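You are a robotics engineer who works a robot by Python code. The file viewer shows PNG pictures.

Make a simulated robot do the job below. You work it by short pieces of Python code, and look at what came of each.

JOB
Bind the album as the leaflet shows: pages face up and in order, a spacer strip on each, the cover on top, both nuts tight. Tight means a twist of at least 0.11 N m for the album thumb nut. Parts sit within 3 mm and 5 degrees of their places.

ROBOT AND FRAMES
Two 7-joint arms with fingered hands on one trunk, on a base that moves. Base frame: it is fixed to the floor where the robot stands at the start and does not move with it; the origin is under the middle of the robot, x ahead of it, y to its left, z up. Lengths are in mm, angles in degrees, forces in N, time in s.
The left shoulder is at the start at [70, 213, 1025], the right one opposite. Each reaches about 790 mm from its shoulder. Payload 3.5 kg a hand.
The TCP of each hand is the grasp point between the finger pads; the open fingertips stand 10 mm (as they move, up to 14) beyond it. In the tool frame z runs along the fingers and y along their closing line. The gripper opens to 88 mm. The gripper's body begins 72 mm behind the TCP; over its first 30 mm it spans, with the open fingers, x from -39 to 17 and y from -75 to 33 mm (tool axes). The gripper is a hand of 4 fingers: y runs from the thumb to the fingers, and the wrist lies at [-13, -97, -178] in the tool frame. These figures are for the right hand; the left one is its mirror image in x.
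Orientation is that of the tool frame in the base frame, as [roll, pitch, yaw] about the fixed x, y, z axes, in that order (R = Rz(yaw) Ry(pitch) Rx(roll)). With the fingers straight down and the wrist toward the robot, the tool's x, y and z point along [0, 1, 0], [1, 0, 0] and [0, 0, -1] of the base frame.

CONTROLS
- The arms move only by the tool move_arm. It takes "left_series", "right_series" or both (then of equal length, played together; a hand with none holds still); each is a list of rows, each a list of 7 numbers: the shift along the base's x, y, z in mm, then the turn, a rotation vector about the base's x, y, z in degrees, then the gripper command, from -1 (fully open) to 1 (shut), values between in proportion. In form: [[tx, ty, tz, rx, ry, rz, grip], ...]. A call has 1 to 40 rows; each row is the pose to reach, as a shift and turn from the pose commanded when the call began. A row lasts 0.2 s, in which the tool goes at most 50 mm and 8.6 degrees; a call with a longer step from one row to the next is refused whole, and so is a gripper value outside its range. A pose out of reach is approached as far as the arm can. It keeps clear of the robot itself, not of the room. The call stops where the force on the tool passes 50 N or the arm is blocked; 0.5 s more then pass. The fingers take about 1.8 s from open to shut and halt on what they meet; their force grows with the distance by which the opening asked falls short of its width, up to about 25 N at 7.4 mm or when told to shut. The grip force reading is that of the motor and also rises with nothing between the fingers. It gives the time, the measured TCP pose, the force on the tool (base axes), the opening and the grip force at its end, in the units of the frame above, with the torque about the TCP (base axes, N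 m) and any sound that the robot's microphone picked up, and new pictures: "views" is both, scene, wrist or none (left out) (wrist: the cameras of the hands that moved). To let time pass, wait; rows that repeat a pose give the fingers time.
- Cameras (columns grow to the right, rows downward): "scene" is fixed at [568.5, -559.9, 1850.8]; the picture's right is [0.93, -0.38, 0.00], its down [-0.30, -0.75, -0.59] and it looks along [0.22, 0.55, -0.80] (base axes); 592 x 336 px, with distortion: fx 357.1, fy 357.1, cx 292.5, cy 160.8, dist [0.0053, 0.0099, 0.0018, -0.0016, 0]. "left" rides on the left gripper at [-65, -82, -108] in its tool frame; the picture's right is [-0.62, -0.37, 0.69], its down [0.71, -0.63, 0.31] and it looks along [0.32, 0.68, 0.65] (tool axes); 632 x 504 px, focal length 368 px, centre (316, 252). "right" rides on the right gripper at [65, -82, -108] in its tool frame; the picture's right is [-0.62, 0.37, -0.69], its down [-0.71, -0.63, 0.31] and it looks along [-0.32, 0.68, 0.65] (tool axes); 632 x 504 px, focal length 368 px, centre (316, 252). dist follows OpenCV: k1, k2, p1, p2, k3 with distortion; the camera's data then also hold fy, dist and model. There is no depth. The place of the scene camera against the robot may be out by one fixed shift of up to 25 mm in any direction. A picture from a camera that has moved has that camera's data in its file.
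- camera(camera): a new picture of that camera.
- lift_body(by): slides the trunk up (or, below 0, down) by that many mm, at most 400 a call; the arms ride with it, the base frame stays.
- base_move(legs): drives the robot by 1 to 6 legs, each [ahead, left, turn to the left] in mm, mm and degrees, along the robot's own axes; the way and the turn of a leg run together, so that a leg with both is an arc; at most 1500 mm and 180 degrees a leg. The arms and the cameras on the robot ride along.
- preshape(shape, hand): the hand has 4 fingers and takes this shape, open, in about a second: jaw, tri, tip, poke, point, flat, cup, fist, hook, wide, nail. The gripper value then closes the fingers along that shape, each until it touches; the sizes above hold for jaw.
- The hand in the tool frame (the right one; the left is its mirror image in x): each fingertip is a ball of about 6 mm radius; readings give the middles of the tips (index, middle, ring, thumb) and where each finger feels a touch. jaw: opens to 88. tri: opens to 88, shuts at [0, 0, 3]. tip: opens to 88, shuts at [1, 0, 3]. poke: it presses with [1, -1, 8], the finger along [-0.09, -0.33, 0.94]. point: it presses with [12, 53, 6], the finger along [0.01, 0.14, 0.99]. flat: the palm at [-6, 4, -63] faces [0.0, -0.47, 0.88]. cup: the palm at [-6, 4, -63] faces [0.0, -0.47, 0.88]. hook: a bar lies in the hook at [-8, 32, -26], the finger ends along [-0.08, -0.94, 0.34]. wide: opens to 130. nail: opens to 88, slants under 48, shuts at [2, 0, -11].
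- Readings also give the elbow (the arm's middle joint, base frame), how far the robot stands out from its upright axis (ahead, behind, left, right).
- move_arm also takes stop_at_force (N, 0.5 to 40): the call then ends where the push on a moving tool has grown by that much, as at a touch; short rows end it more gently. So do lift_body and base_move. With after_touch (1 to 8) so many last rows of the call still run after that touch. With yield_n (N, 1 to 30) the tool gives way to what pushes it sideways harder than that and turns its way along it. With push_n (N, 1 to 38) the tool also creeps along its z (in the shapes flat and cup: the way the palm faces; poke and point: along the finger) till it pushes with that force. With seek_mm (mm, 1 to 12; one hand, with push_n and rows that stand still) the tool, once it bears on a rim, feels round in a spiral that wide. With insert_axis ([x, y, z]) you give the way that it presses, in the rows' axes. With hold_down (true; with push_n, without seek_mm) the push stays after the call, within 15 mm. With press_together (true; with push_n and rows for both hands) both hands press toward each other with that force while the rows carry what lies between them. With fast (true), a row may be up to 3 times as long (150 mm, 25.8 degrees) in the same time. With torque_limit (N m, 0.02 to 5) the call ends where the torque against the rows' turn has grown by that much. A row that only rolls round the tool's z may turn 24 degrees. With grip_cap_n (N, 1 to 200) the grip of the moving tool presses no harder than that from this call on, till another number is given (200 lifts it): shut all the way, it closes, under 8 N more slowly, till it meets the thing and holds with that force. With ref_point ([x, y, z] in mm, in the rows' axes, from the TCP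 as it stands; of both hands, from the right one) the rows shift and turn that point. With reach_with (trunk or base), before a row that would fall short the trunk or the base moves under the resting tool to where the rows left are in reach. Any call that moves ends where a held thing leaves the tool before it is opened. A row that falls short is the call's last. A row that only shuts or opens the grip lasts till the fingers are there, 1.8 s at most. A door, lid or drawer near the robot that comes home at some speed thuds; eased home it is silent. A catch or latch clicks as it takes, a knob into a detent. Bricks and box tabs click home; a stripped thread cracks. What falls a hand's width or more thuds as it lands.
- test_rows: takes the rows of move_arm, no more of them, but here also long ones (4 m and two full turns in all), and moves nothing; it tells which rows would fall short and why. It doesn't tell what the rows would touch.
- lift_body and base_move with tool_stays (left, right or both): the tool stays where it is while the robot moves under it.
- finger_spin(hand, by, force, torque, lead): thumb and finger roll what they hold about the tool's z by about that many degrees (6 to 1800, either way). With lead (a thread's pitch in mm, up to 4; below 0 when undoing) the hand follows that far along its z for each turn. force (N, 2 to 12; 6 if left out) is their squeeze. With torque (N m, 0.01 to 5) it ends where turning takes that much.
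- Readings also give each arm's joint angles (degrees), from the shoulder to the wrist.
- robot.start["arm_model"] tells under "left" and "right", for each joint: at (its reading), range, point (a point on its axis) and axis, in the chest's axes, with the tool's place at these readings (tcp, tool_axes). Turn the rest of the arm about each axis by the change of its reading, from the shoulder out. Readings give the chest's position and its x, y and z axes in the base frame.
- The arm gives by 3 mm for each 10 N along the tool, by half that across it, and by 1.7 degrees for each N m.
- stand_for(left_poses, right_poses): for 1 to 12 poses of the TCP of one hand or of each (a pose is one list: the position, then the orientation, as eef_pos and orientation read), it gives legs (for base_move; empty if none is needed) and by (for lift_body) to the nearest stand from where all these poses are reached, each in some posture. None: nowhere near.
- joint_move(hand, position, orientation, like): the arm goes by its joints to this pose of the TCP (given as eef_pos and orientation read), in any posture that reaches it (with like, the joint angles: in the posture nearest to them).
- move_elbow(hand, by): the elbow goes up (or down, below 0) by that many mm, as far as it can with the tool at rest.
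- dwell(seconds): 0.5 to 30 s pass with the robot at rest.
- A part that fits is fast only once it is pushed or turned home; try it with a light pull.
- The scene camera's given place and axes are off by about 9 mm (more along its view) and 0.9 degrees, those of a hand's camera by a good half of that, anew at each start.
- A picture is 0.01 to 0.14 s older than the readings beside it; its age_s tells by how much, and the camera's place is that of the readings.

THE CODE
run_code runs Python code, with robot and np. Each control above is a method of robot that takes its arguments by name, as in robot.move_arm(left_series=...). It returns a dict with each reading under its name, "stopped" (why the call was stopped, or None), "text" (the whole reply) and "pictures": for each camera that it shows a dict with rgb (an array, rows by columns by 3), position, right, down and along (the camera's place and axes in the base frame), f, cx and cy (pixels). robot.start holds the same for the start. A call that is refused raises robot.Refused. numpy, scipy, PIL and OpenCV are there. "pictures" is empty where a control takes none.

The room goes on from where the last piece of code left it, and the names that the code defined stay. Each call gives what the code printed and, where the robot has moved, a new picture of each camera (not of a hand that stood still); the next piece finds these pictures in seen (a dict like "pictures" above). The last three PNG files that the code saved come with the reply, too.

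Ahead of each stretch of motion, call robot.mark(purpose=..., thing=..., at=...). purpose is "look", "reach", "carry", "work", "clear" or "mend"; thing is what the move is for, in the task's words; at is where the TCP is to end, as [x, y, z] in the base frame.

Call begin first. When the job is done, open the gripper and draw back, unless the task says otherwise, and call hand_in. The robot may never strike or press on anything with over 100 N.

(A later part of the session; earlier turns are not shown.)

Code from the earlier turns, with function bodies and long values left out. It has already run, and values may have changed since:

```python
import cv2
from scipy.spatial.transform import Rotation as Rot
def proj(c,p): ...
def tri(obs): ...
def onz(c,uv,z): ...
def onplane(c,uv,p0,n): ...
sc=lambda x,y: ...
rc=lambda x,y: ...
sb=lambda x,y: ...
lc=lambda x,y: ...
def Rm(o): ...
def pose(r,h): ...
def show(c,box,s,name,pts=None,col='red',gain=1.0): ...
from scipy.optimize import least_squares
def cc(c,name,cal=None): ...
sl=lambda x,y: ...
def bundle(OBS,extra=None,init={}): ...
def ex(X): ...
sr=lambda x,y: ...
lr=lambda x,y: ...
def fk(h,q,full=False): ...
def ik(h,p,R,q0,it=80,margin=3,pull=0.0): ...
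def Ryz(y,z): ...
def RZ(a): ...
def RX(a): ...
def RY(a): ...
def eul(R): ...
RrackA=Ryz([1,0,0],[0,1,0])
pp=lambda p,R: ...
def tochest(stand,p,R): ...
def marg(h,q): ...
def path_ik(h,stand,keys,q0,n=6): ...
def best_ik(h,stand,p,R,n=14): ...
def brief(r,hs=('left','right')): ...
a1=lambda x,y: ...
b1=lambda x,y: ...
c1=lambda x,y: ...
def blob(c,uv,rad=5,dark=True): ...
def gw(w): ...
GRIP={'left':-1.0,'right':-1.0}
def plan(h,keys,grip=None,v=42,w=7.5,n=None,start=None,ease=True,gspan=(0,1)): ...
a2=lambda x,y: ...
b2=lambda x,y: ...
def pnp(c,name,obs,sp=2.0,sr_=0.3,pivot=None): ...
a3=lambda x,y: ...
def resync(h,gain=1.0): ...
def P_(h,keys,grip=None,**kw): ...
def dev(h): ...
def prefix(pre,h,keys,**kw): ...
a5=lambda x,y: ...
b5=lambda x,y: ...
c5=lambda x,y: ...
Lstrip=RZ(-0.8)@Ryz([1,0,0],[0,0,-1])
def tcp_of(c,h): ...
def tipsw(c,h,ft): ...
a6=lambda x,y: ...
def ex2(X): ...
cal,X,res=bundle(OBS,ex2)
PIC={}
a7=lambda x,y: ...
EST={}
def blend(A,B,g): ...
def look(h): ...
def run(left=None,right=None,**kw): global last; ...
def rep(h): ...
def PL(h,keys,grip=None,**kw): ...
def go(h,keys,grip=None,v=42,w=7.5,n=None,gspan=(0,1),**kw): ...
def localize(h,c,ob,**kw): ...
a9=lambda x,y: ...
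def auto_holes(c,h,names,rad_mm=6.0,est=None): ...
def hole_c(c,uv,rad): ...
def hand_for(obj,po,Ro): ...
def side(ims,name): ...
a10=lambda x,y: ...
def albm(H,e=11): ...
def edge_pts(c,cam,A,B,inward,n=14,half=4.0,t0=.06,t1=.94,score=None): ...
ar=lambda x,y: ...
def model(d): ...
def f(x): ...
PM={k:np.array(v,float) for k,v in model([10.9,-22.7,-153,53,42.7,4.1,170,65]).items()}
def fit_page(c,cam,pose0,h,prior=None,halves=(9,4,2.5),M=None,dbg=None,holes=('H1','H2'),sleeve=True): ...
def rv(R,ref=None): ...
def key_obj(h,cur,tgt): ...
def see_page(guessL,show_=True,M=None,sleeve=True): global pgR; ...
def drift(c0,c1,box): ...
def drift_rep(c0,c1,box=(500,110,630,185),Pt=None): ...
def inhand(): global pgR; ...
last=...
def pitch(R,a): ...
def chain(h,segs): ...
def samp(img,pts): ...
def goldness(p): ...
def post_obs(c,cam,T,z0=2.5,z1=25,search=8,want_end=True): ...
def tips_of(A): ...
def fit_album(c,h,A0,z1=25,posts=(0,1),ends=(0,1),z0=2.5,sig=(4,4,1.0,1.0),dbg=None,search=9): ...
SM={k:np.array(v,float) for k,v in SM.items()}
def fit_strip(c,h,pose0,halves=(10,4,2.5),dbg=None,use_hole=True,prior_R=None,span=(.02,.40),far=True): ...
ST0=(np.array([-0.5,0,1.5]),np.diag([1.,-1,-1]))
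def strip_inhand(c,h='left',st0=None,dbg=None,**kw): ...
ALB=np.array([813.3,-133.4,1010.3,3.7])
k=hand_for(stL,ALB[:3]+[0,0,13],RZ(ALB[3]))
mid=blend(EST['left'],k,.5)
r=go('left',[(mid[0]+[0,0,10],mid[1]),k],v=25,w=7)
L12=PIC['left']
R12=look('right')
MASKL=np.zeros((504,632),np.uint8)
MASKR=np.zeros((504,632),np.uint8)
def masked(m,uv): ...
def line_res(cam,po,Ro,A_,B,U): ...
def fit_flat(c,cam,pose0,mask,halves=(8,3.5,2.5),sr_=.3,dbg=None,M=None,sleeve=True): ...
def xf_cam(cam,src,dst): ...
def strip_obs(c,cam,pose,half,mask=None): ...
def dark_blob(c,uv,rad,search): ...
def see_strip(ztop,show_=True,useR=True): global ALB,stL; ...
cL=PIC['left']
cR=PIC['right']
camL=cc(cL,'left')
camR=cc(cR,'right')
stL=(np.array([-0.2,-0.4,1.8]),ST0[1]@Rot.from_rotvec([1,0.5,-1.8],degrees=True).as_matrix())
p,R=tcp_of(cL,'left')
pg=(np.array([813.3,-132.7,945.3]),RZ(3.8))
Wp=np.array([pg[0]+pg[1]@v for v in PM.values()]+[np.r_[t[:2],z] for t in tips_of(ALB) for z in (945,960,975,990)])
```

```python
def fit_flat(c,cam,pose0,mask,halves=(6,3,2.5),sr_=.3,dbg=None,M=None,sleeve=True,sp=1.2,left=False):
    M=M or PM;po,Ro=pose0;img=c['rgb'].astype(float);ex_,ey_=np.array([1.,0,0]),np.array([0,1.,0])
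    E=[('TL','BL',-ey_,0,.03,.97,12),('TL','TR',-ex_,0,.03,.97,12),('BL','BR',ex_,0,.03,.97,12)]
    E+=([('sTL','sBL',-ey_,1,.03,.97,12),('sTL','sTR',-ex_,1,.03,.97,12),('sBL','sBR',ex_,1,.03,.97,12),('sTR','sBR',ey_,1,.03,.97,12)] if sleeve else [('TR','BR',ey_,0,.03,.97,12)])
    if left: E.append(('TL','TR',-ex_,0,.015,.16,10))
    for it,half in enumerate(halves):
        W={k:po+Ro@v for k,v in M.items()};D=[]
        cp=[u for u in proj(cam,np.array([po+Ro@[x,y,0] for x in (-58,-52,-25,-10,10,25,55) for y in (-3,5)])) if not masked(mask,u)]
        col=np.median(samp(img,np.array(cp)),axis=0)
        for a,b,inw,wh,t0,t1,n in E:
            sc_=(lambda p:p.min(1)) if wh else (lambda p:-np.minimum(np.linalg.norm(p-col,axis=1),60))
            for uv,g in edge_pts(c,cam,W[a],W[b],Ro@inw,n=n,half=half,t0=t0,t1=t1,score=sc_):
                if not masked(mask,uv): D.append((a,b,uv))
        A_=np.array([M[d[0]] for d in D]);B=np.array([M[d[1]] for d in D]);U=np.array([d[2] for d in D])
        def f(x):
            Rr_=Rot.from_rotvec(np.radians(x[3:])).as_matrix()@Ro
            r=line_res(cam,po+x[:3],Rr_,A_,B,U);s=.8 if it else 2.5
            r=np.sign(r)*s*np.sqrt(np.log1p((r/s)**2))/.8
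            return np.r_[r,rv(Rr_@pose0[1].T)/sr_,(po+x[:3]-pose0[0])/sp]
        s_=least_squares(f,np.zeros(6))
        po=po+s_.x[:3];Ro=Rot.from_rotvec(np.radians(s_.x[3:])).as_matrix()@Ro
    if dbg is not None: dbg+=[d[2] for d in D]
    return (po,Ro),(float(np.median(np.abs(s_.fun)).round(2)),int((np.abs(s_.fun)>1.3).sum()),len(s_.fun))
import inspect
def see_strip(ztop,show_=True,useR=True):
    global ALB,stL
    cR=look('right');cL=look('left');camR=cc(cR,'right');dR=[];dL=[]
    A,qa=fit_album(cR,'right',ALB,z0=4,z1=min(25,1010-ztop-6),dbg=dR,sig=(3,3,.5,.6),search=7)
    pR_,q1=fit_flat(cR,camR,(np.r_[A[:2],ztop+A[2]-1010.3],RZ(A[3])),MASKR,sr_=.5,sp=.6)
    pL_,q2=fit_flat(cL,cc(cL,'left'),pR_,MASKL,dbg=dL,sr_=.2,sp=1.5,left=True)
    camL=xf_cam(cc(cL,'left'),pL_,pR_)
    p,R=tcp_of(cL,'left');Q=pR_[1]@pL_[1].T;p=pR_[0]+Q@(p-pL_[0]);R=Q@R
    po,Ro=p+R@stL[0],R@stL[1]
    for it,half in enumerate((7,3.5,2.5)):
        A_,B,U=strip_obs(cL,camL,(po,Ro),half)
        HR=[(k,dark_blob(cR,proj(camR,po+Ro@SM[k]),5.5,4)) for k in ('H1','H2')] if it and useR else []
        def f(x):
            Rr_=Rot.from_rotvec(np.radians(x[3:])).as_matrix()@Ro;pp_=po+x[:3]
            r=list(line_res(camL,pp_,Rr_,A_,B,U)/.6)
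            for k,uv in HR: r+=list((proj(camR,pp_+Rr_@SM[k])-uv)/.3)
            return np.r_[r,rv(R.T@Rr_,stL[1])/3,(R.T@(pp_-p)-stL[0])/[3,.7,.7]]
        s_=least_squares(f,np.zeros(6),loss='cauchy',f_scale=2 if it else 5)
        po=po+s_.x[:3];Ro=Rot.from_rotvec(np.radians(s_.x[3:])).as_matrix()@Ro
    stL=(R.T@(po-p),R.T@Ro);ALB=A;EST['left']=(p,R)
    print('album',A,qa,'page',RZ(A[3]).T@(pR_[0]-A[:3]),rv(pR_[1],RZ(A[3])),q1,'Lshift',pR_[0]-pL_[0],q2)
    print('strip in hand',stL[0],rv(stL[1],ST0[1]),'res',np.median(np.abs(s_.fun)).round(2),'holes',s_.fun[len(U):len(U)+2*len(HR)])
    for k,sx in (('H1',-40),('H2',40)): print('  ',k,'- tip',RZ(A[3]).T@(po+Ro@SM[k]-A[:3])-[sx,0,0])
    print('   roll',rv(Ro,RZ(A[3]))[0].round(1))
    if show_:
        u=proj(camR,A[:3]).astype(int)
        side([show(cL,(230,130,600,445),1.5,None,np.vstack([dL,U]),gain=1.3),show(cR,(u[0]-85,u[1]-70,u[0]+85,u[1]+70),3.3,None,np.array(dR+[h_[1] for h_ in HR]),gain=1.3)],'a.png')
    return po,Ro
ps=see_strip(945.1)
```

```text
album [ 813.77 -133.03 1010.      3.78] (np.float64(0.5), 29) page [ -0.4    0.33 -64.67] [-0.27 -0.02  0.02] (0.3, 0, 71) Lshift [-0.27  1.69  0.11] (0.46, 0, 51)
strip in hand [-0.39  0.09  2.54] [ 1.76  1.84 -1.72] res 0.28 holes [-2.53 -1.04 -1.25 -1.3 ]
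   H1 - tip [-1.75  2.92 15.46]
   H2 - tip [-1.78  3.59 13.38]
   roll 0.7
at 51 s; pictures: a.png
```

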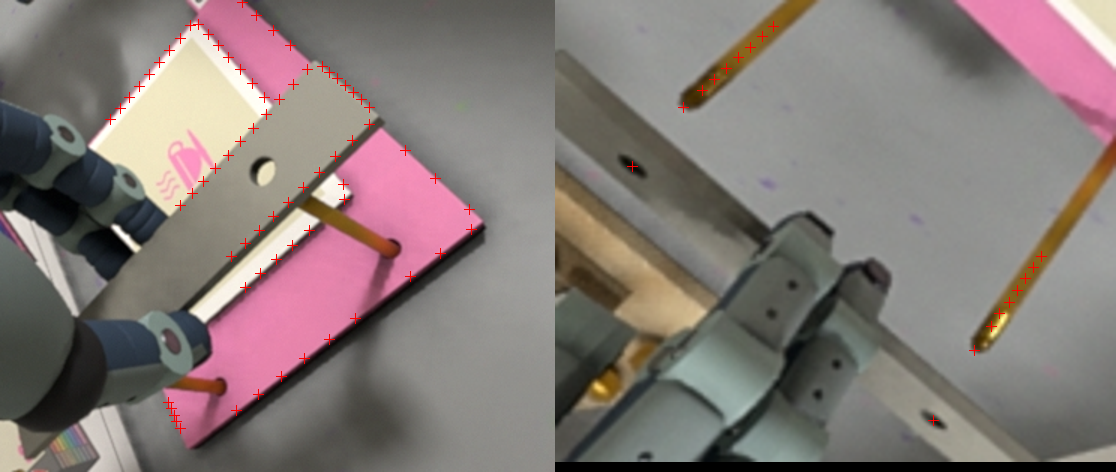

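```python
tgt=(ALB[:3]+[0,0,6],RZ(ALB[3]))
r=go('left',[key_obj('left',ps,tgt)],n=3)
ps=see_strip(945.1)
```

```text
left t=52.5 est [ 814.09 -132.99 1018.62] innov [ 0.21 -1.49  0.74] stopped=None F[-0.2, -0.2, 0.5] T[0.04, -0.01, -0.02] w=17.5 f=3.9
   touch [[-7.2, 10.3, 3.1], [7.7, 11.2, 3.2], None, [0.8, -11.8, 2.4]]
album [ 814.05 -134.28 1009.31    3.16] (np.float64(0.6), 30) page [ -0.42   1.11 -63.88] [-0.36 -0.06  0.57] (0.27, 2, 71) Lshift [0.37 1.87 0.5 ] (0.45, 0, 46)
strip in hand [-0.01  0.61  3.28] [ 1.2   1.49 -1.44] res 0.27 holes [-0.83 -6.08 -1.27 -4.01]
   H1 - tip [1.14 0.13 7.35]
   H2 - tip [1.13 1.35 7.76]
   roll -0.4
at 52 s; pictures: scene, left, a.png
```

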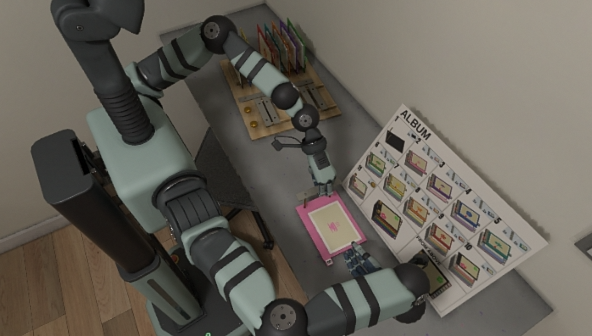

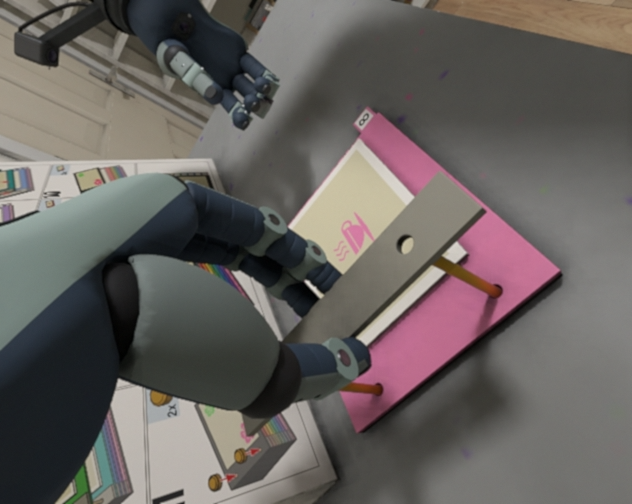

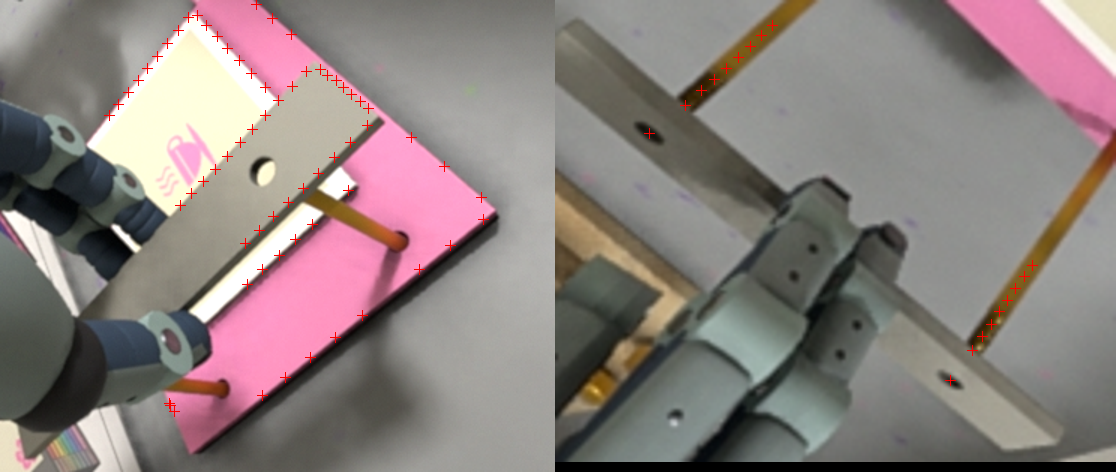

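```python
def strip_ref(ztop):
    """with the tips in view: posts and top page from the right camera"""
    global ALB,PGREL
    cR=look('right');camR=cc(cR,'right')
    A,qa=fit_album(cR,'right',ALB,z0=2.5,z1=max(6,min(25,1010-ztop-6)),sig=(3,3,.5,.6),search=8)
    pR_,q1=fit_flat(cR,camR,(np.r_[A[:2],ztop+A[2]-1010.3],RZ(A[3])),MASKR,sr_=.5,sp=.6)
    ALB=A;PGREL=pR_;print('album',A,qa,'page',RZ(A[3]).T@(pR_[0]-A[:3]),rv(pR_[1],RZ(A[3])),q1)
def see_strip(show_=True,useR=True):
    global stL
    cR=look('right');cL=look('left');camR=cc(cR,'right');dL=[];A=ALB
    MR=MASKR.copy();p,R=tcp_of(cL,'left')
    cv2.fillConvexPoly(MR,cv2.convexHull(proj(camR,p+np.array([[x,y,z] for x in (-68,68) for y in (-14,14) for z in (0,8)]+[[x,y,z] for x in (-20,25) for y,z in ((-30,10),(22,10),(45,-30),(40,-80))])@R.T).astype(np.int32)),1)
    pR_,q1=fit_flat(cR,camR,PGREL,MR,sr_=.15,sp=.7,halves=(4,2.5));camR=xf_cam(camR,pR_,PGREL)
    pL_,q2=fit_flat(cL,cc(cL,'left'),PGREL,MASKL,dbg=dL,sr_=.2,sp=1.5,left=True)
    camL=xf_cam(cc(cL,'left'),pL_,PGREL)
    Q=PGREL[1]@pL_[1].T;p=PGREL[0]+Q@(p-pL_[0]);R=Q@R
    po,Ro=p+R@stL[0],R@stL[1]
    for it,half in enumerate((7,3.5,2.5)):
        A_,B,U=strip_obs(cL,camL,(po,Ro),half)
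        HR=[(k,dark_blob(cR,proj(camR,po+Ro@SM[k]),5.5,4)) for k in ('H1','H2')] if it and useR else []
        def f(x):
            Rr_=Rot.from_rotvec(np.radians(x[3:])).as_matrix()@Ro;pp_=po+x[:3]
            r=list(line_res(camL,pp_,Rr_,A_,B,U)/.8)
            for k,uv in HR: r+=list((proj(camR,pp_+Rr_@SM[k])-uv)/.35)
            return np.r_[r,rv(R.T@Rr_,stL[1])/3,(R.T@(pp_-p)-[stL[0][0],-.2,2])/[3,.8,.8]]
        s_=least_squares(f,np.zeros(6),loss='soft_l1',f_scale=1.5 if it else 4)
        po=po+s_.x[:3];Ro=Rot.from_rotvec(np.radians(s_.x[3:])).as_matrix()@Ro
    stL=(R.T@(po-p),R.T@Ro);EST['left']=(p,R)
    print('Rshift',PGREL[0]-pR_[0],q1,'Lshift',PGREL[0]-pL_[0],q2,'| in hand',stL[0],rv(stL[1],ST0[1]),'res',np.median(np.abs(s_.fun)).round(2),'holes',s_.fun[len(U):len(U)+2*len(HR)])
    print('   H-tip',*[RZ(A[3]).T@(po+Ro@SM[k]-A[:3])-[sx,0,0] for k,sx in (('H1',-40),('H2',40))],'roll',rv(Ro,RZ(A[3]))[0].round(1))
    if show_:
        u=proj(camR,A[:3]).astype(int)
        side([show(cL,(230,130,600,445),1.3,None,np.vstack([dL,U]),gain=1.3),show(cR,(u[0]-85,u[1]-70,u[0]+85,u[1]+70),2.9,None,np.array([h_[1] for h_ in HR]+[proj(camR,t) for t in tips_of(A)]),gain=1.3)],'a.png')
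    return po,Ro
ALB=np.array([813.77,-133.03,1010.,3.78]);PGREL=(ALB[:3]+RZ(3.78)@[-0.4,0.33,-64.67],RZ(3.78)@Rot.from_rotvec([-.27,-.02,.02],degrees=True).as_matrix())
ps=see_strip()
```

```text
Rshift [-0.04  0.17 -0.  ] (0.24, 0, 71) Lshift [0.19 2.18 0.13] (0.42, 1, 47) | in hand [-0.17  0.16  2.5 ] [ 1.81  1.76 -1.76] res 0.25 holes [-2.82 -1.91 -1.28 -1.53]
   H-tip [1.01 0.26 7.25] [1.01 0.18 7.26] roll 0.2
at 52 s; pictures: a.png
```

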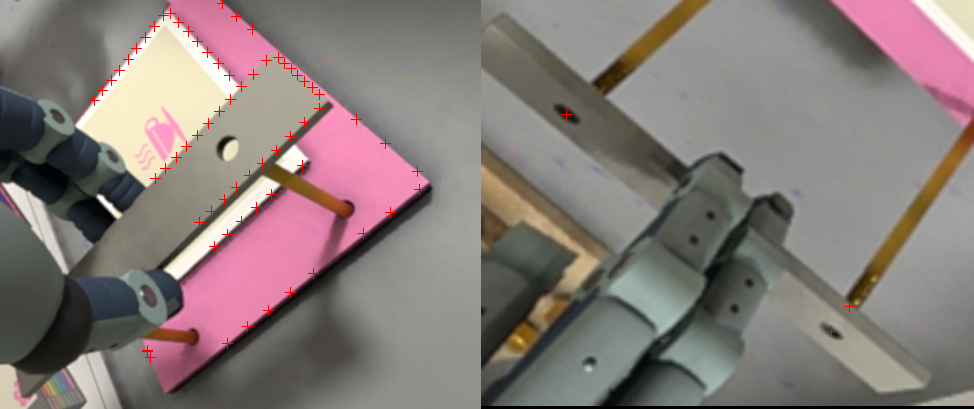

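```python
g=1
r=run(left=[[-0.7,-0.2,-2,0,0,0,g],[-0.7,-0.2,-5,0,0,0,g],[-0.7,-0.2,-8,0,0,0,g],[-0.7,-0.2,-11,0,0,0,g]],stop_at_force=3);rep('left')
def both_view():
    cR=look('right');cL=look('left');u=proj(cc(cR,'right'),ALB[:3]).astype(int)
    side([show(cL,(300,150,560,400),1.6,None,gain=1.3),show(cR,(u[0]-85,u[1]-70,u[0]+85,u[1]+70),2.9,None,gain=1.3)],'a.png')
both_view()
```

```text
left t=53.6 est [ 814.21 -132.96 1008.66] innov [ 0.75 -2.45 -0.94] stopped=None F[-0.4, -0.4, -0.2] T[0.02, 0.05, -0.01] w=17.5 f=4.1
   touch [[-7.4, 9.3, 3.1], [8.5, 10.7, 2.6], None, [0.0, -12.2, 2.6]]
at 54 s; pictures: scene, left, a.png
```

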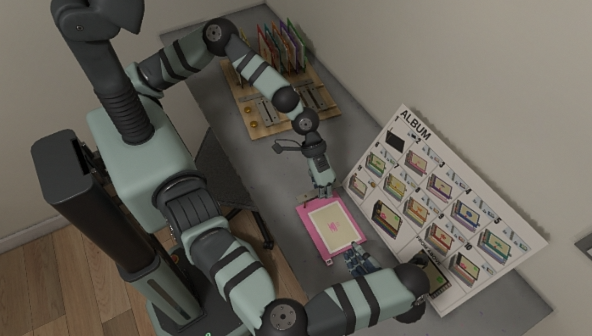

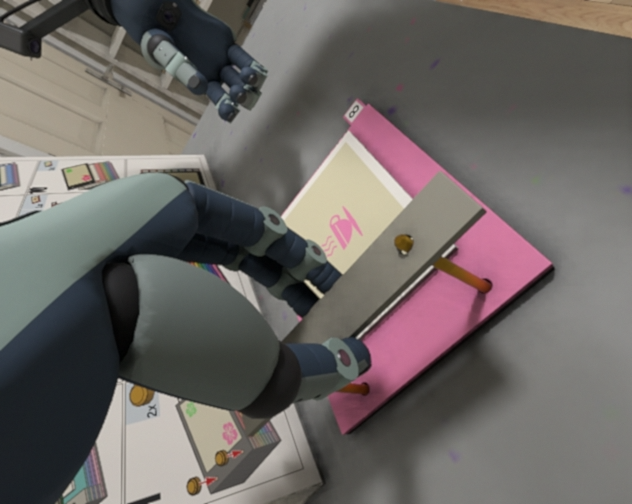

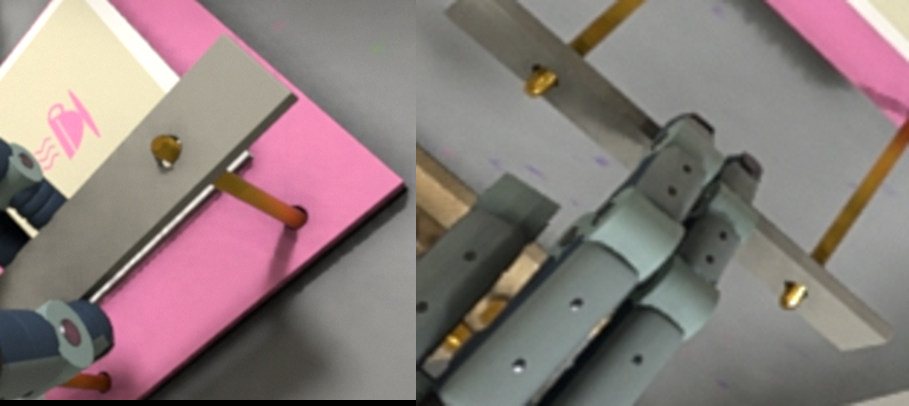

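```python
p,R=EST['left']
rows=PL('left',[(np.r_[p[:2],957.5],R)],v=6);print(robot.test_rows(left_series=rows)['text'][:120])
r=run(left=rows,stop_at_force=4);rep('left');print(r['left_joint angles'])
both_view()
```

```text
every row is in reach
left fingertips at the last pose, as now bent (base frame): [[808.0, -149.0, 954.0], [822.0, -149.
left t=56.4 est [ 814.04 -133.34  957.37] innov [-0.66 -1.53 -0.53] stopped=None F[-0.2, 1.0, -0.1] T[-0.03, -0.01, 0.0] w=17.5 f=4.3
   touch [[-8.6, 10.7, 5.1], [8.4, 10.4, 2.0], None, [0.1, -11.9, 2.8]]
[113.3, -12.5, 61.6, 83.6, 17.9, -17.3, -72.9]
at 56 s; pictures: scene, left, a.png
```

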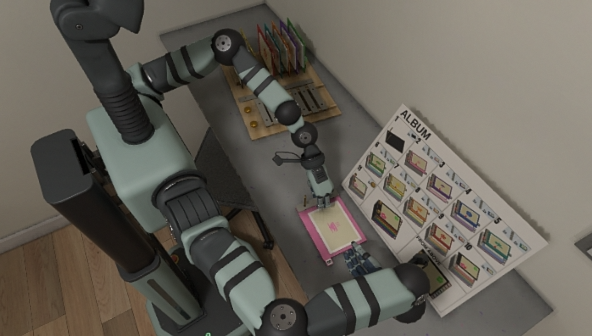

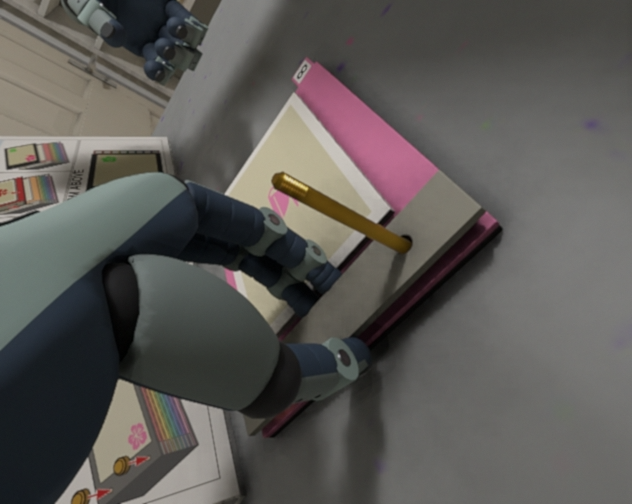

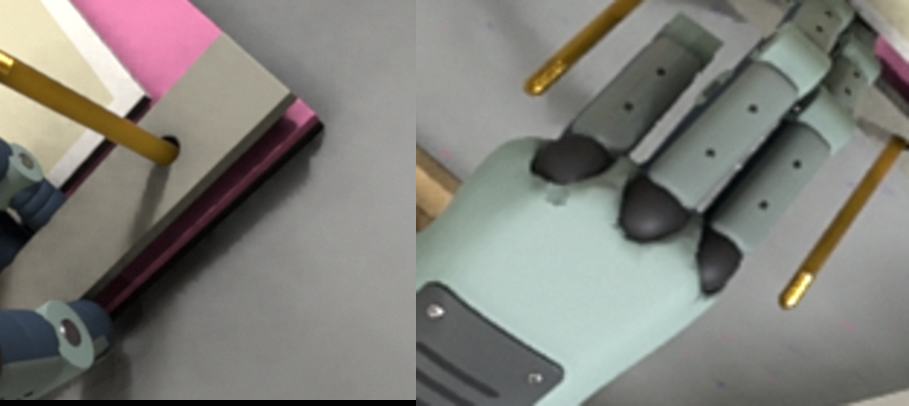

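```python
PARK=(np.array([790,345,1215.]),Lstrip)
robot.mark(purpose='clear',thing='spacer strip',at=list(PARK[0]))
def safe_run(left=None,right=None,**kw):
    a={}
    if left and right:
        n=max(len(left),len(right));left=left+[left[-1]]*(n-len(left));right=right+[right[-1]]*(n-len(right))
    if left:a['left_series']=left
    if right:a['right_series']=right
    t=robot.test_rows(**a)['text']
    if not t.startswith('every row is in reach') or 'fall short' in t: raise RuntimeError(t)
    r=run(left=left,right=right,**kw)
    for h in ('left','right'):
        if (left if h=='left' else right): rep(h);print('   q',r[h+'_joint angles'])
    for l in r['text'].split('\n'):
        if l.split(':')[0] in ('sound','heard','sounds') or 'thud' in l or 'click' in l or 'crack' in l: print('   ',l)
    return r
def left_release_rows():
    p,R=EST['left'];up_=np.r_[p[:2],1030]
    mid=blend((up_,R),PARK,.45)
    return chain('left',[([(p,R)],gw(28),dict(n=2,ease=False)),([(up_,R),(mid[0],mid[1]),PARK],gw(25),dict(v=40,w=8,gspan=(.5,.55)))])
rows=left_release_rows();print(len(rows),np.array(rows)[:7])
r=safe_run(left=rows)
cR=look('right');show(cR,(50,200,290,420),3.5,'a.png',gain=1.2)
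```

```text
19 [[  0.     0.     0.     0.     0.     0.     0.68]
 [  0.     0.     0.     0.     0.     0.     0.36]
 [  0.     0.    21.3    0.     0.     0.     0.36]
 [  0.     0.    60.03   0.     0.     0.     0.36]
 [ -0.39   7.8   89.42  -0.02   0.16   5.26   0.36]
 [ -2.    39.75 107.75  -0.04   0.39  12.54   0.36]
 [ -3.85  76.62 119.42  -0.06   0.57  18.27   0.36]]
left t=61.7 est [ 789.99  343.61 1214.96] innov [-0.01 -2.79 -0.08] stopped=None F[-0.3, 0.1, 0.1] T[0.01, 0.03, 0.01] w=25.3 f=0.0
   q [160.2, 50.5, 58.0, 108.4, 72.2, -22.0, -43.8]
at 62 s; pictures: scene, left, a.png
```

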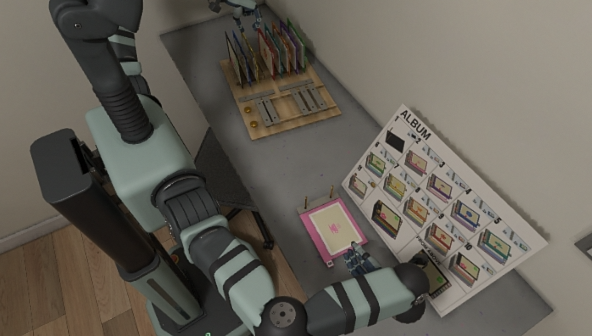

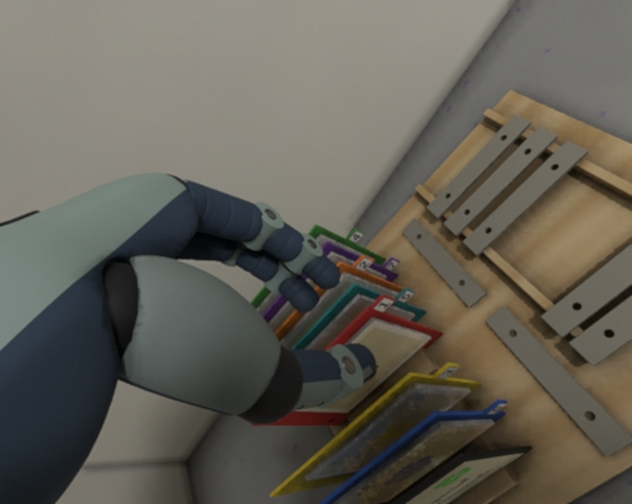

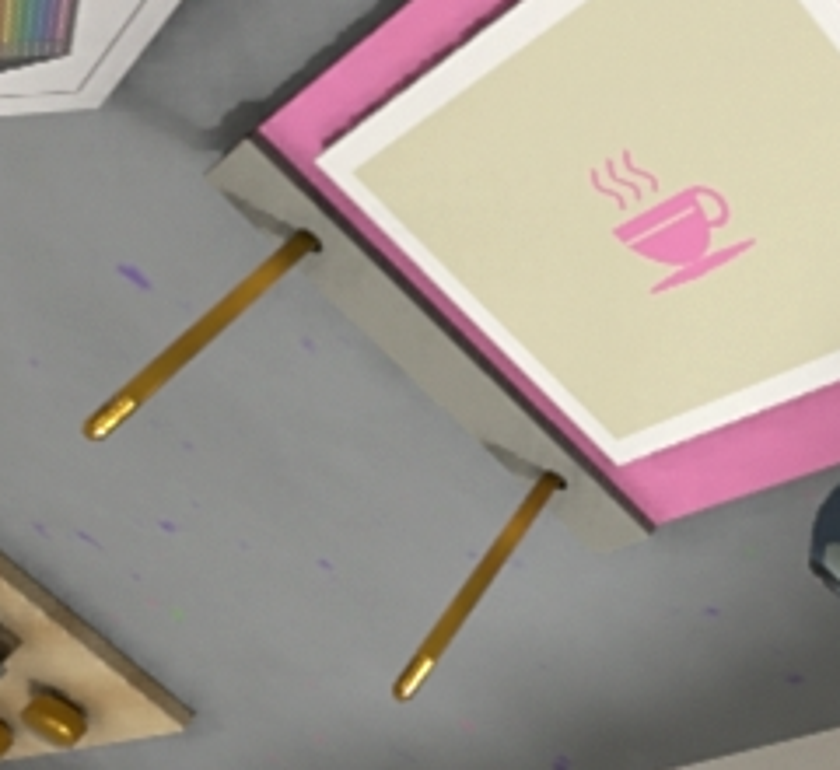

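```python
EST['right']=blend(tcp_of(look('right'),'right'),pose(last,'right'),.3)
def rackR(pitch_): return RZ(-0.6)@RX(-pitch_)@RrackA
def to_rack_keys(x,y,z,pitch_):
    p,R=EST['right'];Rk=rackR(pitch_)
    mid=lambda a:blend((p,R),(p,Rk),a)[1]
    return [(np.array([max(p[0],835),-255,1085.]),mid(.05)),(np.array([(850+x)/2,10,1120.]),mid(.55)),(np.array([x,y-110,z+25.]),Rk),(np.array([x,y,z]),Rk)]
robot.mark(purpose='reach',thing='purple page 7',at=[960,392,1057])
rows=PL('right',to_rack_keys(959.6,367,1057,5),grip=gw(12));print(len(rows))
r=safe_run(right=rows);print(r['right_fingertips'],r['right_elbow'])
def rack_view(xb,ye,name='a.png',zt=1077):
    c=PIC['right'];cam=cc(c,'right')
    pts=[[xb-dx,ye+dy,z] for dx,dy in ((0,0),(3,0),(7,6)) for z in np.arange(zt,960,-12)]
    show(c,(150,170,470,460),3.2,name,proj(cam,np.array(pts)),gain=1.5)
rack_view(963,381.9)
```

```text
19
Traceback (most recent call last):
  File "code60", line 10, in <module>
    r=safe_run(right=rows);print(r['right_fingertips'],r['right_elbow'])
  File "code59", line 11, in safe_run
    if not t.startswith('every row is in reach') or 'fall short' in t: raise RuntimeError(t)
                                                                       ^^^^^^^^^^^^^^^^^^^^^
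RuntimeError: right hand would fall short: row 1, 2, 3 (row 1: joint 1, 5 at its end (1 is at the shoulder); short by 12.0 mm and 1.0 degrees; another posture of the arm reaches the last pose; with reach_with the robot looks for a place from which the rows are in reach)
right fingertips at the last pose, as now bent (base frame): [[971.0, 371.0, 1063.0], [972.0, 368.0, 1049.0], [972.0, 364.0, 1035.0], [946.0, 369.0, 1058.0]]
at 62 s; pictures: scene
```

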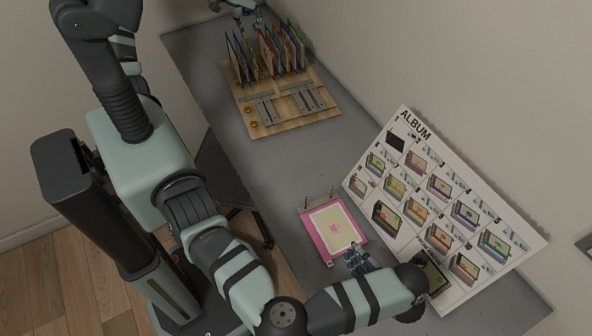

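```python
def to_rack_keys(x,y,z,pitch_,x0=860,a0=.12):
    p,R=EST['right'];Rk=rackR(pitch_)
    mid=lambda a:blend((p,R),(p,Rk),a)[1]
    return [(np.array([max(p[0],x0),-240,1085.]),mid(a0)),(np.array([(860+x)/2,10,1120.]),mid(.6)),(np.array([x,y-110,z+25.]),Rk),(np.array([x,y,z]),Rk)]
for x0,a0 in [(860,.05),(860,.15),(880,.1),(850,.25)]:
    rows=PL('right',to_rack_keys(959.6,367,1057,5,x0,a0),grip=gw(12));print(x0,a0,len(rows),robot.test_rows(right_series=rows)['text'][:150])
```

```text
860 0.05 20 every row is in reach
right fingertips at the last pose, as now bent (base frame): [[971.0, 371.0, 1063.0], [972.0, 368.0, 1049.0], [972.0, 364.0, 103
860 0.15 19 every row is in reach
right fingertips at the last pose, as now bent (base frame): [[971.0, 371.0, 1063.0], [972.0, 368.0, 1049.0], [972.0, 364.0, 103
880 0.1 20 every row is in reach
right fingertips at the last pose, as now bent (base frame): [[971.0, 371.0, 1063.0], [972.0, 368.0, 1049.0], [972.0, 364.0, 103
850 0.25 20 right hand would fall short: row 1, 2, 3, 4, 5 (row 1: joint 1, 5 at its end (1 is at the shoulder); short by 14.0 mm and 3.0 degrees; another posture
at 62 s; pictures: scene
```

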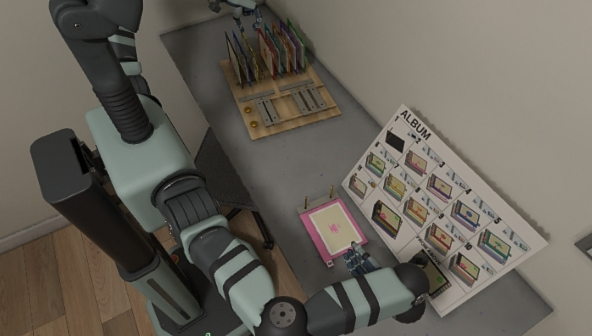

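```python
def to_rack_keys(x,y,z,pitch_,x0=865,a0=.05):
    p,R=EST['right'];Rk=rackR(pitch_)
    mid=lambda a:blend((p,R),(p,Rk),a)[1]
    return [(np.array([max(p[0],x0),-240,1085.]),mid(a0)),(np.array([(865+x)/2,10,1120.]),mid(.6)),(np.array([x,y-110,z+25.]),Rk),(np.array([x,y,z]),Rk)]
rows=PL('right',to_rack_keys(959.6,367,1057,5),grip=gw(12))
r=safe_run(right=rows);print(r['right_fingertips'],r['right_elbow'])
def rack_view(xb,ye,name='a.png',zt=1077):
    c=PIC['right'];cam=cc(c,'right')
    pts=[[xb-dx,ye+dy,z] for dx,dy in ((0,0),(3,0),(7,6)) for z in np.arange(zt,960,-12)]
    show(c,(150,200,470,504),3.2,name,proj(cam,np.array(pts)),gain=1.5)
rack_view(963,381.9)
```

```text
right t=66.1 est [ 958.53  367.19 1056.9 ] innov [-2.13  0.39 -0.19] stopped=None F[-0.2, -0.4, -0.5] T[0.0, 0.02, 0.04] w=11.2 f=0.1
   q [94.5, -7.1, 55.6, 64.6, -14.3, 30.8, 20.9]
[[4.7, 12.4, 3.4], [-9.0, 13.0, 3.3], [-22.5, 12.4, 0.9], [0.4, -12.4, 3.1]] [769.7, -66.5, 1177.4]
at 66 s; pictures: scene, right, a.png
```

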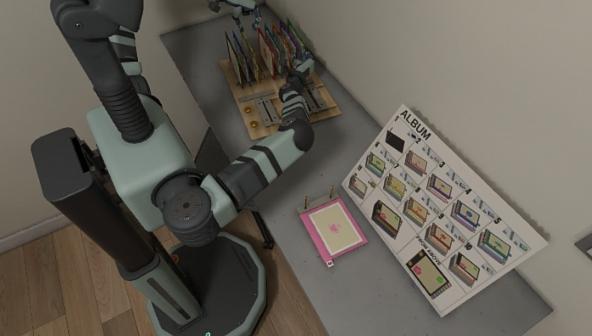

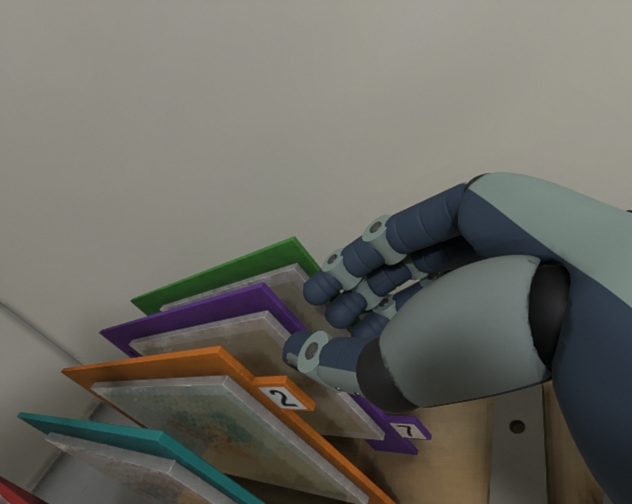

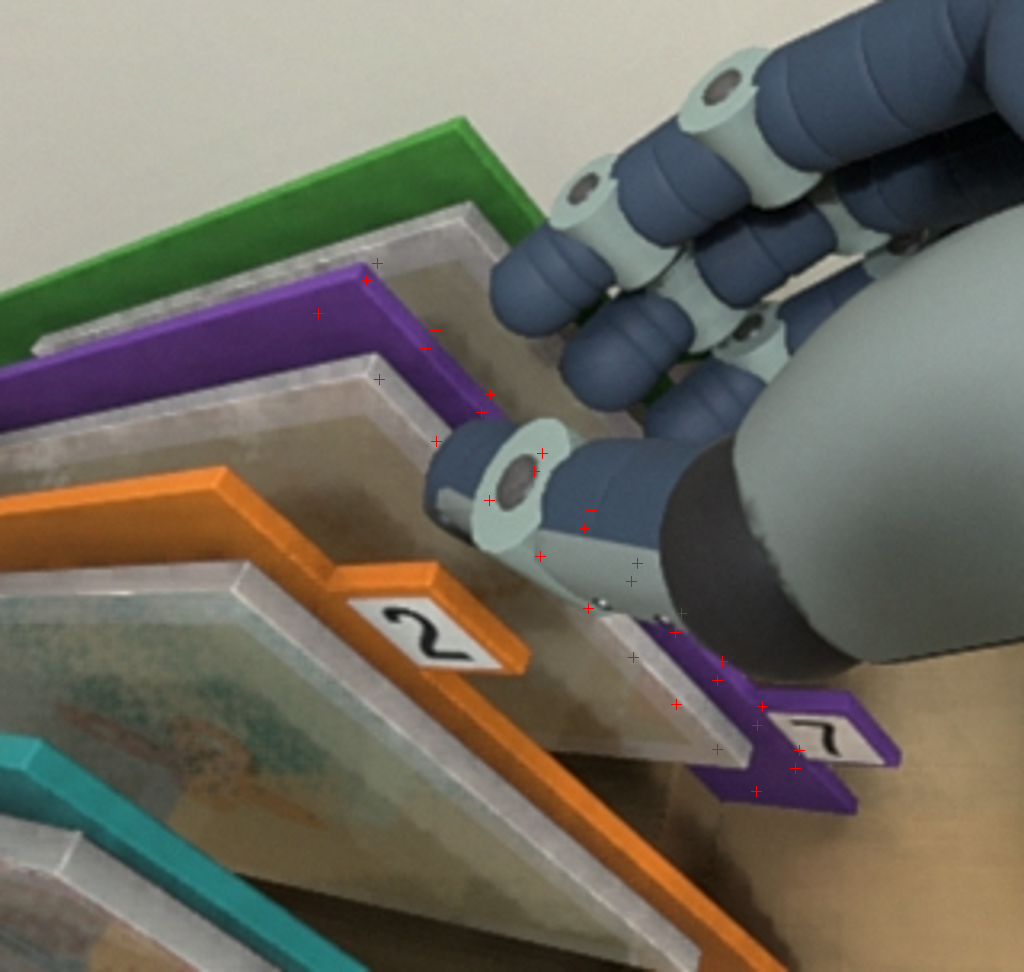

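```python
aa=lambda x,y:(150+x/3.2,200+y/3.2)
c=PIC['right']
ob=[(X['green_tr'],aa(464,117),1.2),(X['purple_tr'],aa(366,262),1.2),(X['orange_tr'],aa(224,465),1.2),(X['teal_tr'],aa(38,737),1.5),(X['purple_tl'],(99,332),1),(X['orange_tl'],(61,371),1),(X['green_tl'],(130,301),1),(X['f2b'],hole_c(c,(517,427),12),.7)]
c2=localize('right',c,ob)
print('back',onplane(c2,aa(470,385),[0,381.9,0],[0,1,0]),'sleeve front',onplane(c2,aa(410,415),[0,388,0],[0,1,0]))
def insert_and_shut(x,y,z):
    p,R=EST['right'];g=GRIP['right'];d=np.array([x,y,z])-p
    n=int(np.ceil(d[1]/5));rows=[[d[0]*min(1,(i+1)/1.5),d[1]*(i+1)/n,d[2]*min(1,(i+1)/1.5),0,0,0,g] for i in range(n)]
    r=safe_run(right=rows,stop_at_force=5,grip_cap_n=200)
    if not r['stopped']:
        r=run(right=[[0,0,0,0,0,0,1]]);rep('right');print(r['right_fingertips'])
    return r
r=insert_and_shut(959.8,381.9+10.2,1057)
```

```text
pnp [ 0.29 -1.26 -0.98 -0.13 -0.15 -0.22] res 1.6 -> [ 957.57  365.82 1055.87]
back [ 962.8   381.9  1054.66] sleeve front [ 957.15  388.   1056.57]
right t=67.8 est [ 960.26  392.55 1057.81] innov [1.84 1.8  3.23] stopped=None F[1.4, -2.5, 0.9] T[-0.02, 0.02, 0.09] w=11.2 f=0.1
   touch [None, [-9.8, 30.7, -4.3], None, [-2.8, -30.9, -27.0]]
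   q [92.6, -12.6, 56.9, 55.1, -11.3, 27.1, 22.3]
right t=68.7 est [ 960.34  392.89 1058.04] innov [0.82 3.44 2.37] stopped=None F[1.5, -0.1, 1.3] T[-0.03, -0.09, 0.02] w=5.7 f=25.3
   touch [[4.3, 2.6, 3.2], [-9.5, 3.1, 2.8], [-22.9, 4.6, 1.3], [0.7, -4.2, 2.0]]
[[4.8, 5.8, 2.4], [-10.0, 7.7, 3.4], [-23.3, 6.9, 0.8], [0.0, -8.2, 1.6]]
at 69 s; pictures: scene, right
```

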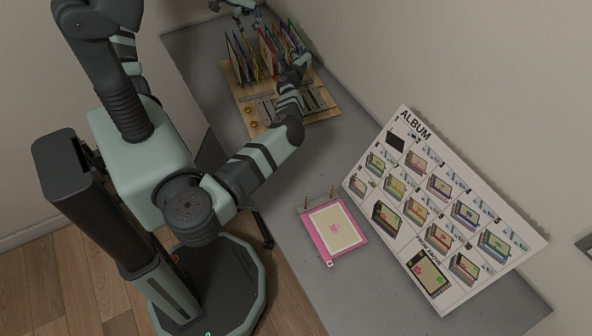

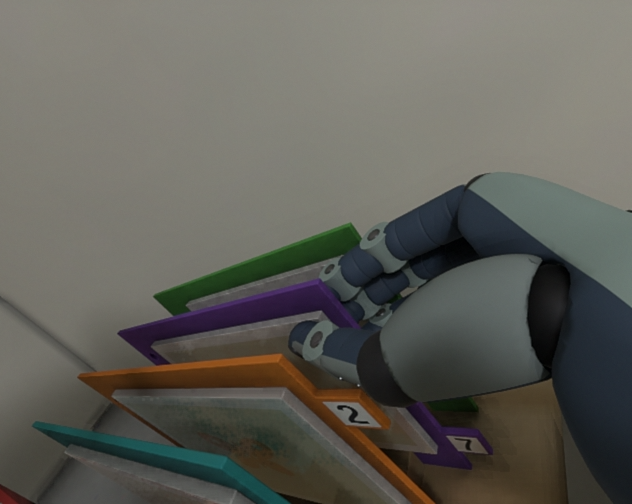

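```python
def page_guess(xb,ye,zc=1012.):
    """page pose (top of the card between the holes) as it stands in the rack, in the tool frame"""
    p,R=EST['right'];Rp=RZ(-0.6)@np.array([[0,0,1.],[0,1,0],[-1,0,0]]).T
    po=np.array([xb-3,ye,zc])+Rp@[0,159.1,0];return (R.T@(po-p),R.T@Rp)
def carry_rows(pg,sag=3,roll=4,tilt=-5,hz=42):
    p0,R0=EST['right']
    Q=pg[1]@RX(-sag)@RY(roll)@pg[1].T;piv=np.array([0,0,2.5])
    pg2=(piv+Q@(pg[0]-piv),Q@pg[1])
    pe,Re=hand_for(pg2,ALB[:3]+[0,0,hz],RZ(ALB[3])@RX(tilt))
    zz=p0[2]-1020
    mid=lambda a:blend((p0,R0),(p0,Re),a)[1]
    keys=[(p0+[-1,-40,50],R0),(p0+[-2,-175,80],R0),(np.array([(p0[0]+2*pe[0])/3,20,1120+.7*max(zz,0)]),mid(.55)),(np.array([pe[0],pe[1]+75,pe[2]+28]),Re),(pe,Re)]
    return prefix([[0,0,5],[0,0,14],[0,0,26]],'right',keys,v=38),pg2
def hold(h,n): return [[0,0,0,0,0,0,GRIP[h]]]*n
CMD=EST
pg=page_guess(963,381.9);rowsR,pgR=carry_rows(pg,roll=2);print(pg[0],rv(pg[1],RX(90)),len(rowsR),np.array(rowsR)[:,1].round())
rowsL=PL('left',[([822,239,990],Lstrip)],v=36);rowsL=hold('left',len(rowsR)-len(rowsL))+rowsL;print(len(PL('left',[([822,239,990],Lstrip)],v=36)))
robot.mark(purpose='carry',thing='purple page 7',at=list(EST['right'][0]+rowsR[-1][:3]))
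r=safe_run(left=rowsL,right=rowsR)
```

```text
[-32.5   -1.27 151.65] [ 0.3   0.38 -5.17] 25 [   0.    0.    0.  -16.  -49.  -83. -118. -154. -188. -219. -247. -275. -303. -331. -361. -395. -430. -465. -500. -534. -568. -603. -637. -660. -670.]
9
left t=74.8 est [823.21 238.18 990.03] innov [ 2.43 -1.65  0.06] stopped=None F[0.5, 0.5, -0.6] T[-0.03, 0.03, 0.01] w=25.3 f=0.0
   q [130.4, 36.6, 53.3, 127.1, 52.6, 16.7, -16.9]
right t=74.8 est [ 870.68 -277.86 1064.58] innov [ 2.46 -1.25  0.03] stopped=None F[0.4, 0.1, -1.5] T[-0.05, -0.02, 0.0] w=4.3 f=17.5
   touch [[4.7, 3.9, 3.3], [-9.1, 2.5, 3.3], [-23.1, 3.5, 1.3], [-0.8, -3.5, 1.5]]
   q [146.4, 65.5, 19.5, 76.3, 69.1, -73.8, 8.5]
at 75 s; pictures: scene, right, left
```

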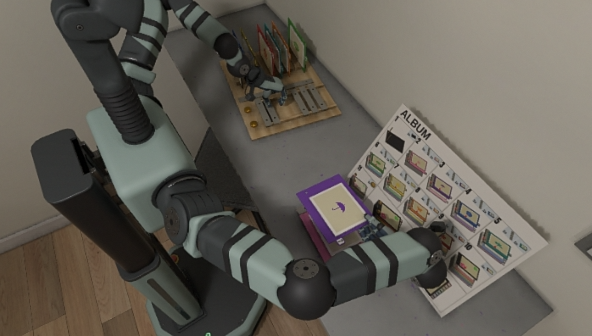

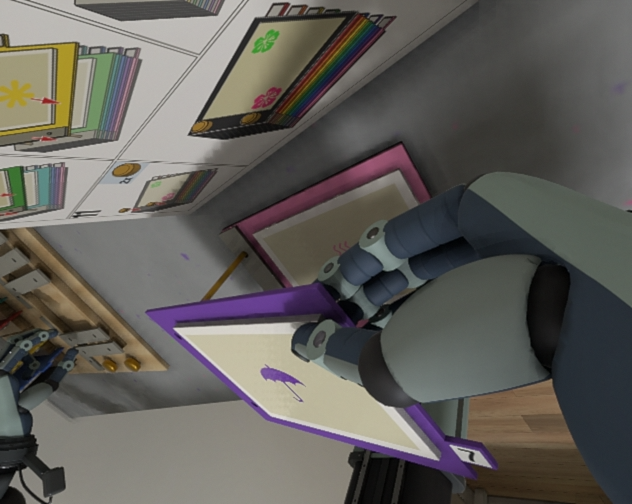

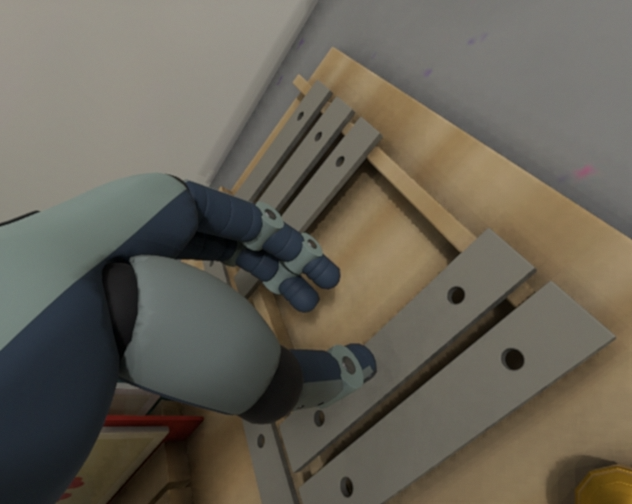

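```python
def page_from_corners(c,ob,pg0,M=None):
    M=M or PM;cam=cc(c,'right');p,R=tcp_of(c,'right');po,Ro=p+R@pg0[0],R@pg0[1]
    f=lambda x:np.r_[np.ravel([proj(cam,po+x[:3]+Rot.from_rotvec(np.radians(x[3:])).as_matrix()@Ro@M[k])-uv for k,uv in ob.items()]),x/30]
    s_=least_squares(f,np.zeros(6));po=po+s_.x[:3];Ro=Rot.from_rotvec(np.radians(s_.x[3:])).as_matrix()@Ro
    print('corner res',np.abs(s_.fun).max().round(1));return (R.T@(po-p),R.T@Ro)
c=look('right')
pgR=page_from_corners(c,{'TL':(146,312),'TR':(320,286),'BL':(267,419),'BR':(477,479),'sTL':(173,328),'sBR':(440,460)},pgR)
print(*inhand());p,R=tcp_of(PIC['right'],'right');print('world',p+R@pgR[0],rv(R@pgR[1],RZ(ALB[3])))
c=look('left');ob=auto_holes(c,'left',['h1b','h1','h2b','h2','h4b','h5b','h6b','f1b']);c9=localize('left',c,ob);print([np.round(o[1]-proj(c9,o[0]),1) for o in ob])
```

```text
corner res 1.2
[-37.99  21.66 151.11] [-8.17  0.24 -3.87]
world [ 812.14 -136.45 1034.38] [-10.35  -2.45   1.13]
pnp [-0.92 -1.28  0.43 -0.01  0.13  0.  ] res 0.7 -> [824.07 235.84 990.52]
[array([0.1, 0.1]), array([0.1, 0. ]), array([ 0.2, -0. ]), array([0.1, 0.1]), array([-0.3,  0.1]), array([-0.2,  0.1]), array([-0.1, -0.4])]
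at 75 s; pictures: none, as the robot has not moved
```

```python
robot.mark(purpose='reach',thing='spacer strip',at=[823,239,965.6])
K=lambda x,z,y=239.:(np.array([x,y,z],float),Lstrip)
rows=chain('left',[([K(822,976)],None,dict(n=2,ease=False)),([K(822,970.5)],None,dict(n=2,ease=False)),([K(837,970.5)],None,dict(n=3,ease=False)),([K(837,976)],None,dict(n=1)),([K(823,975)],gw(28.5),dict(n=2,ease=False))])
r=safe_run(left=rows);print(r['left_fingertips'])
c=PIC['left'];ob=auto_holes(c,'left',['h1b','h1','h4b','h5b','h6b','f1b']);c9=localize('left',c,ob);print([np.round(o[1]-proj(c9,o[0]),1) for o in ob])
print(*inhand())
```

```text
left t=77.3 est [822.67 239.18 974.94] innov [-3.33  1.83 -0.6 ] stopped=None F[0.0, -0.6, 0.1] T[0.01, 0.01, -0.05] w=27.3 f=0.1
   q [127.7, 38.4, 52.5, 127.9, 51.2, 20.2, -18.5]
[[-6.1, 20.3, 3.0], [7.0, 19.7, 3.1], [20.8, -6.0, -47.3], [0.5, -21.3, 3.1]]
pnp [ 0.32 -0.38  1.66 -0.05  0.1   0.11] res 0.8 -> [820.02 240.2  976.19]
[array([0.2, 0.3]), array([ 0. , -0.3]), array([0.1, 0. ]), array([-0.2, -0. ]), array([-0.1,  0.1]), array([-0.2, -0.2])]
[-43.68  24.24 167.68] [-9.45  2.63 -0.95]
at 77 s; pictures: scene, left
```

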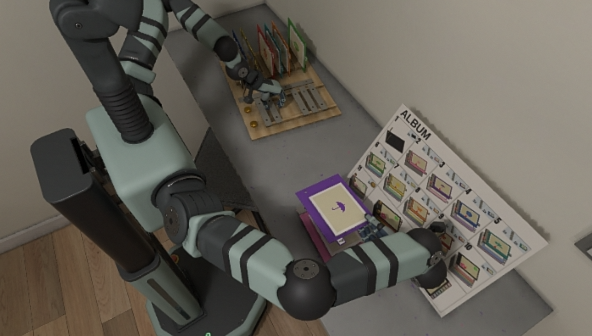

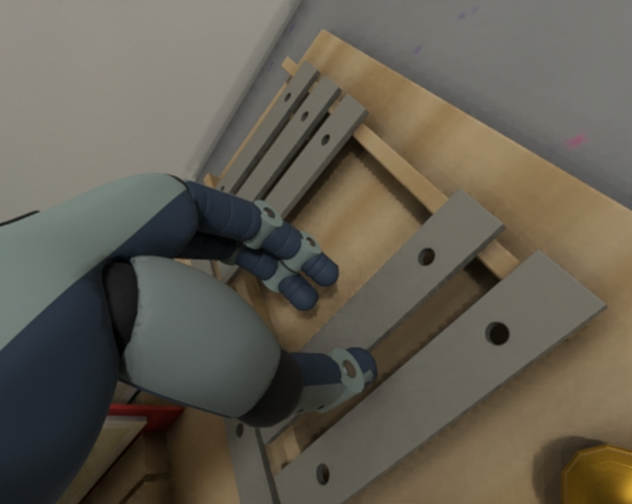

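```python
hb=onz(c9,hole_c(c,(427,257),15),964.15);print(hb,[onz(c9,uv,964.15) for uv in [(463,190.5),(504,224),(300,352),(264,444)]])
show(PIC['right'],(120,250,520,504),2.6,'a.png',gain=1.4)
```

```text
[815.82 199.44 964.15] [array([824.59, 174.42, 964.15]), array([804.3 , 174.76, 964.15]), array([827.09, 267.41, 964.15]), array([807.01, 304.13, 964.15])]
at 77 s; pictures: a.png
```

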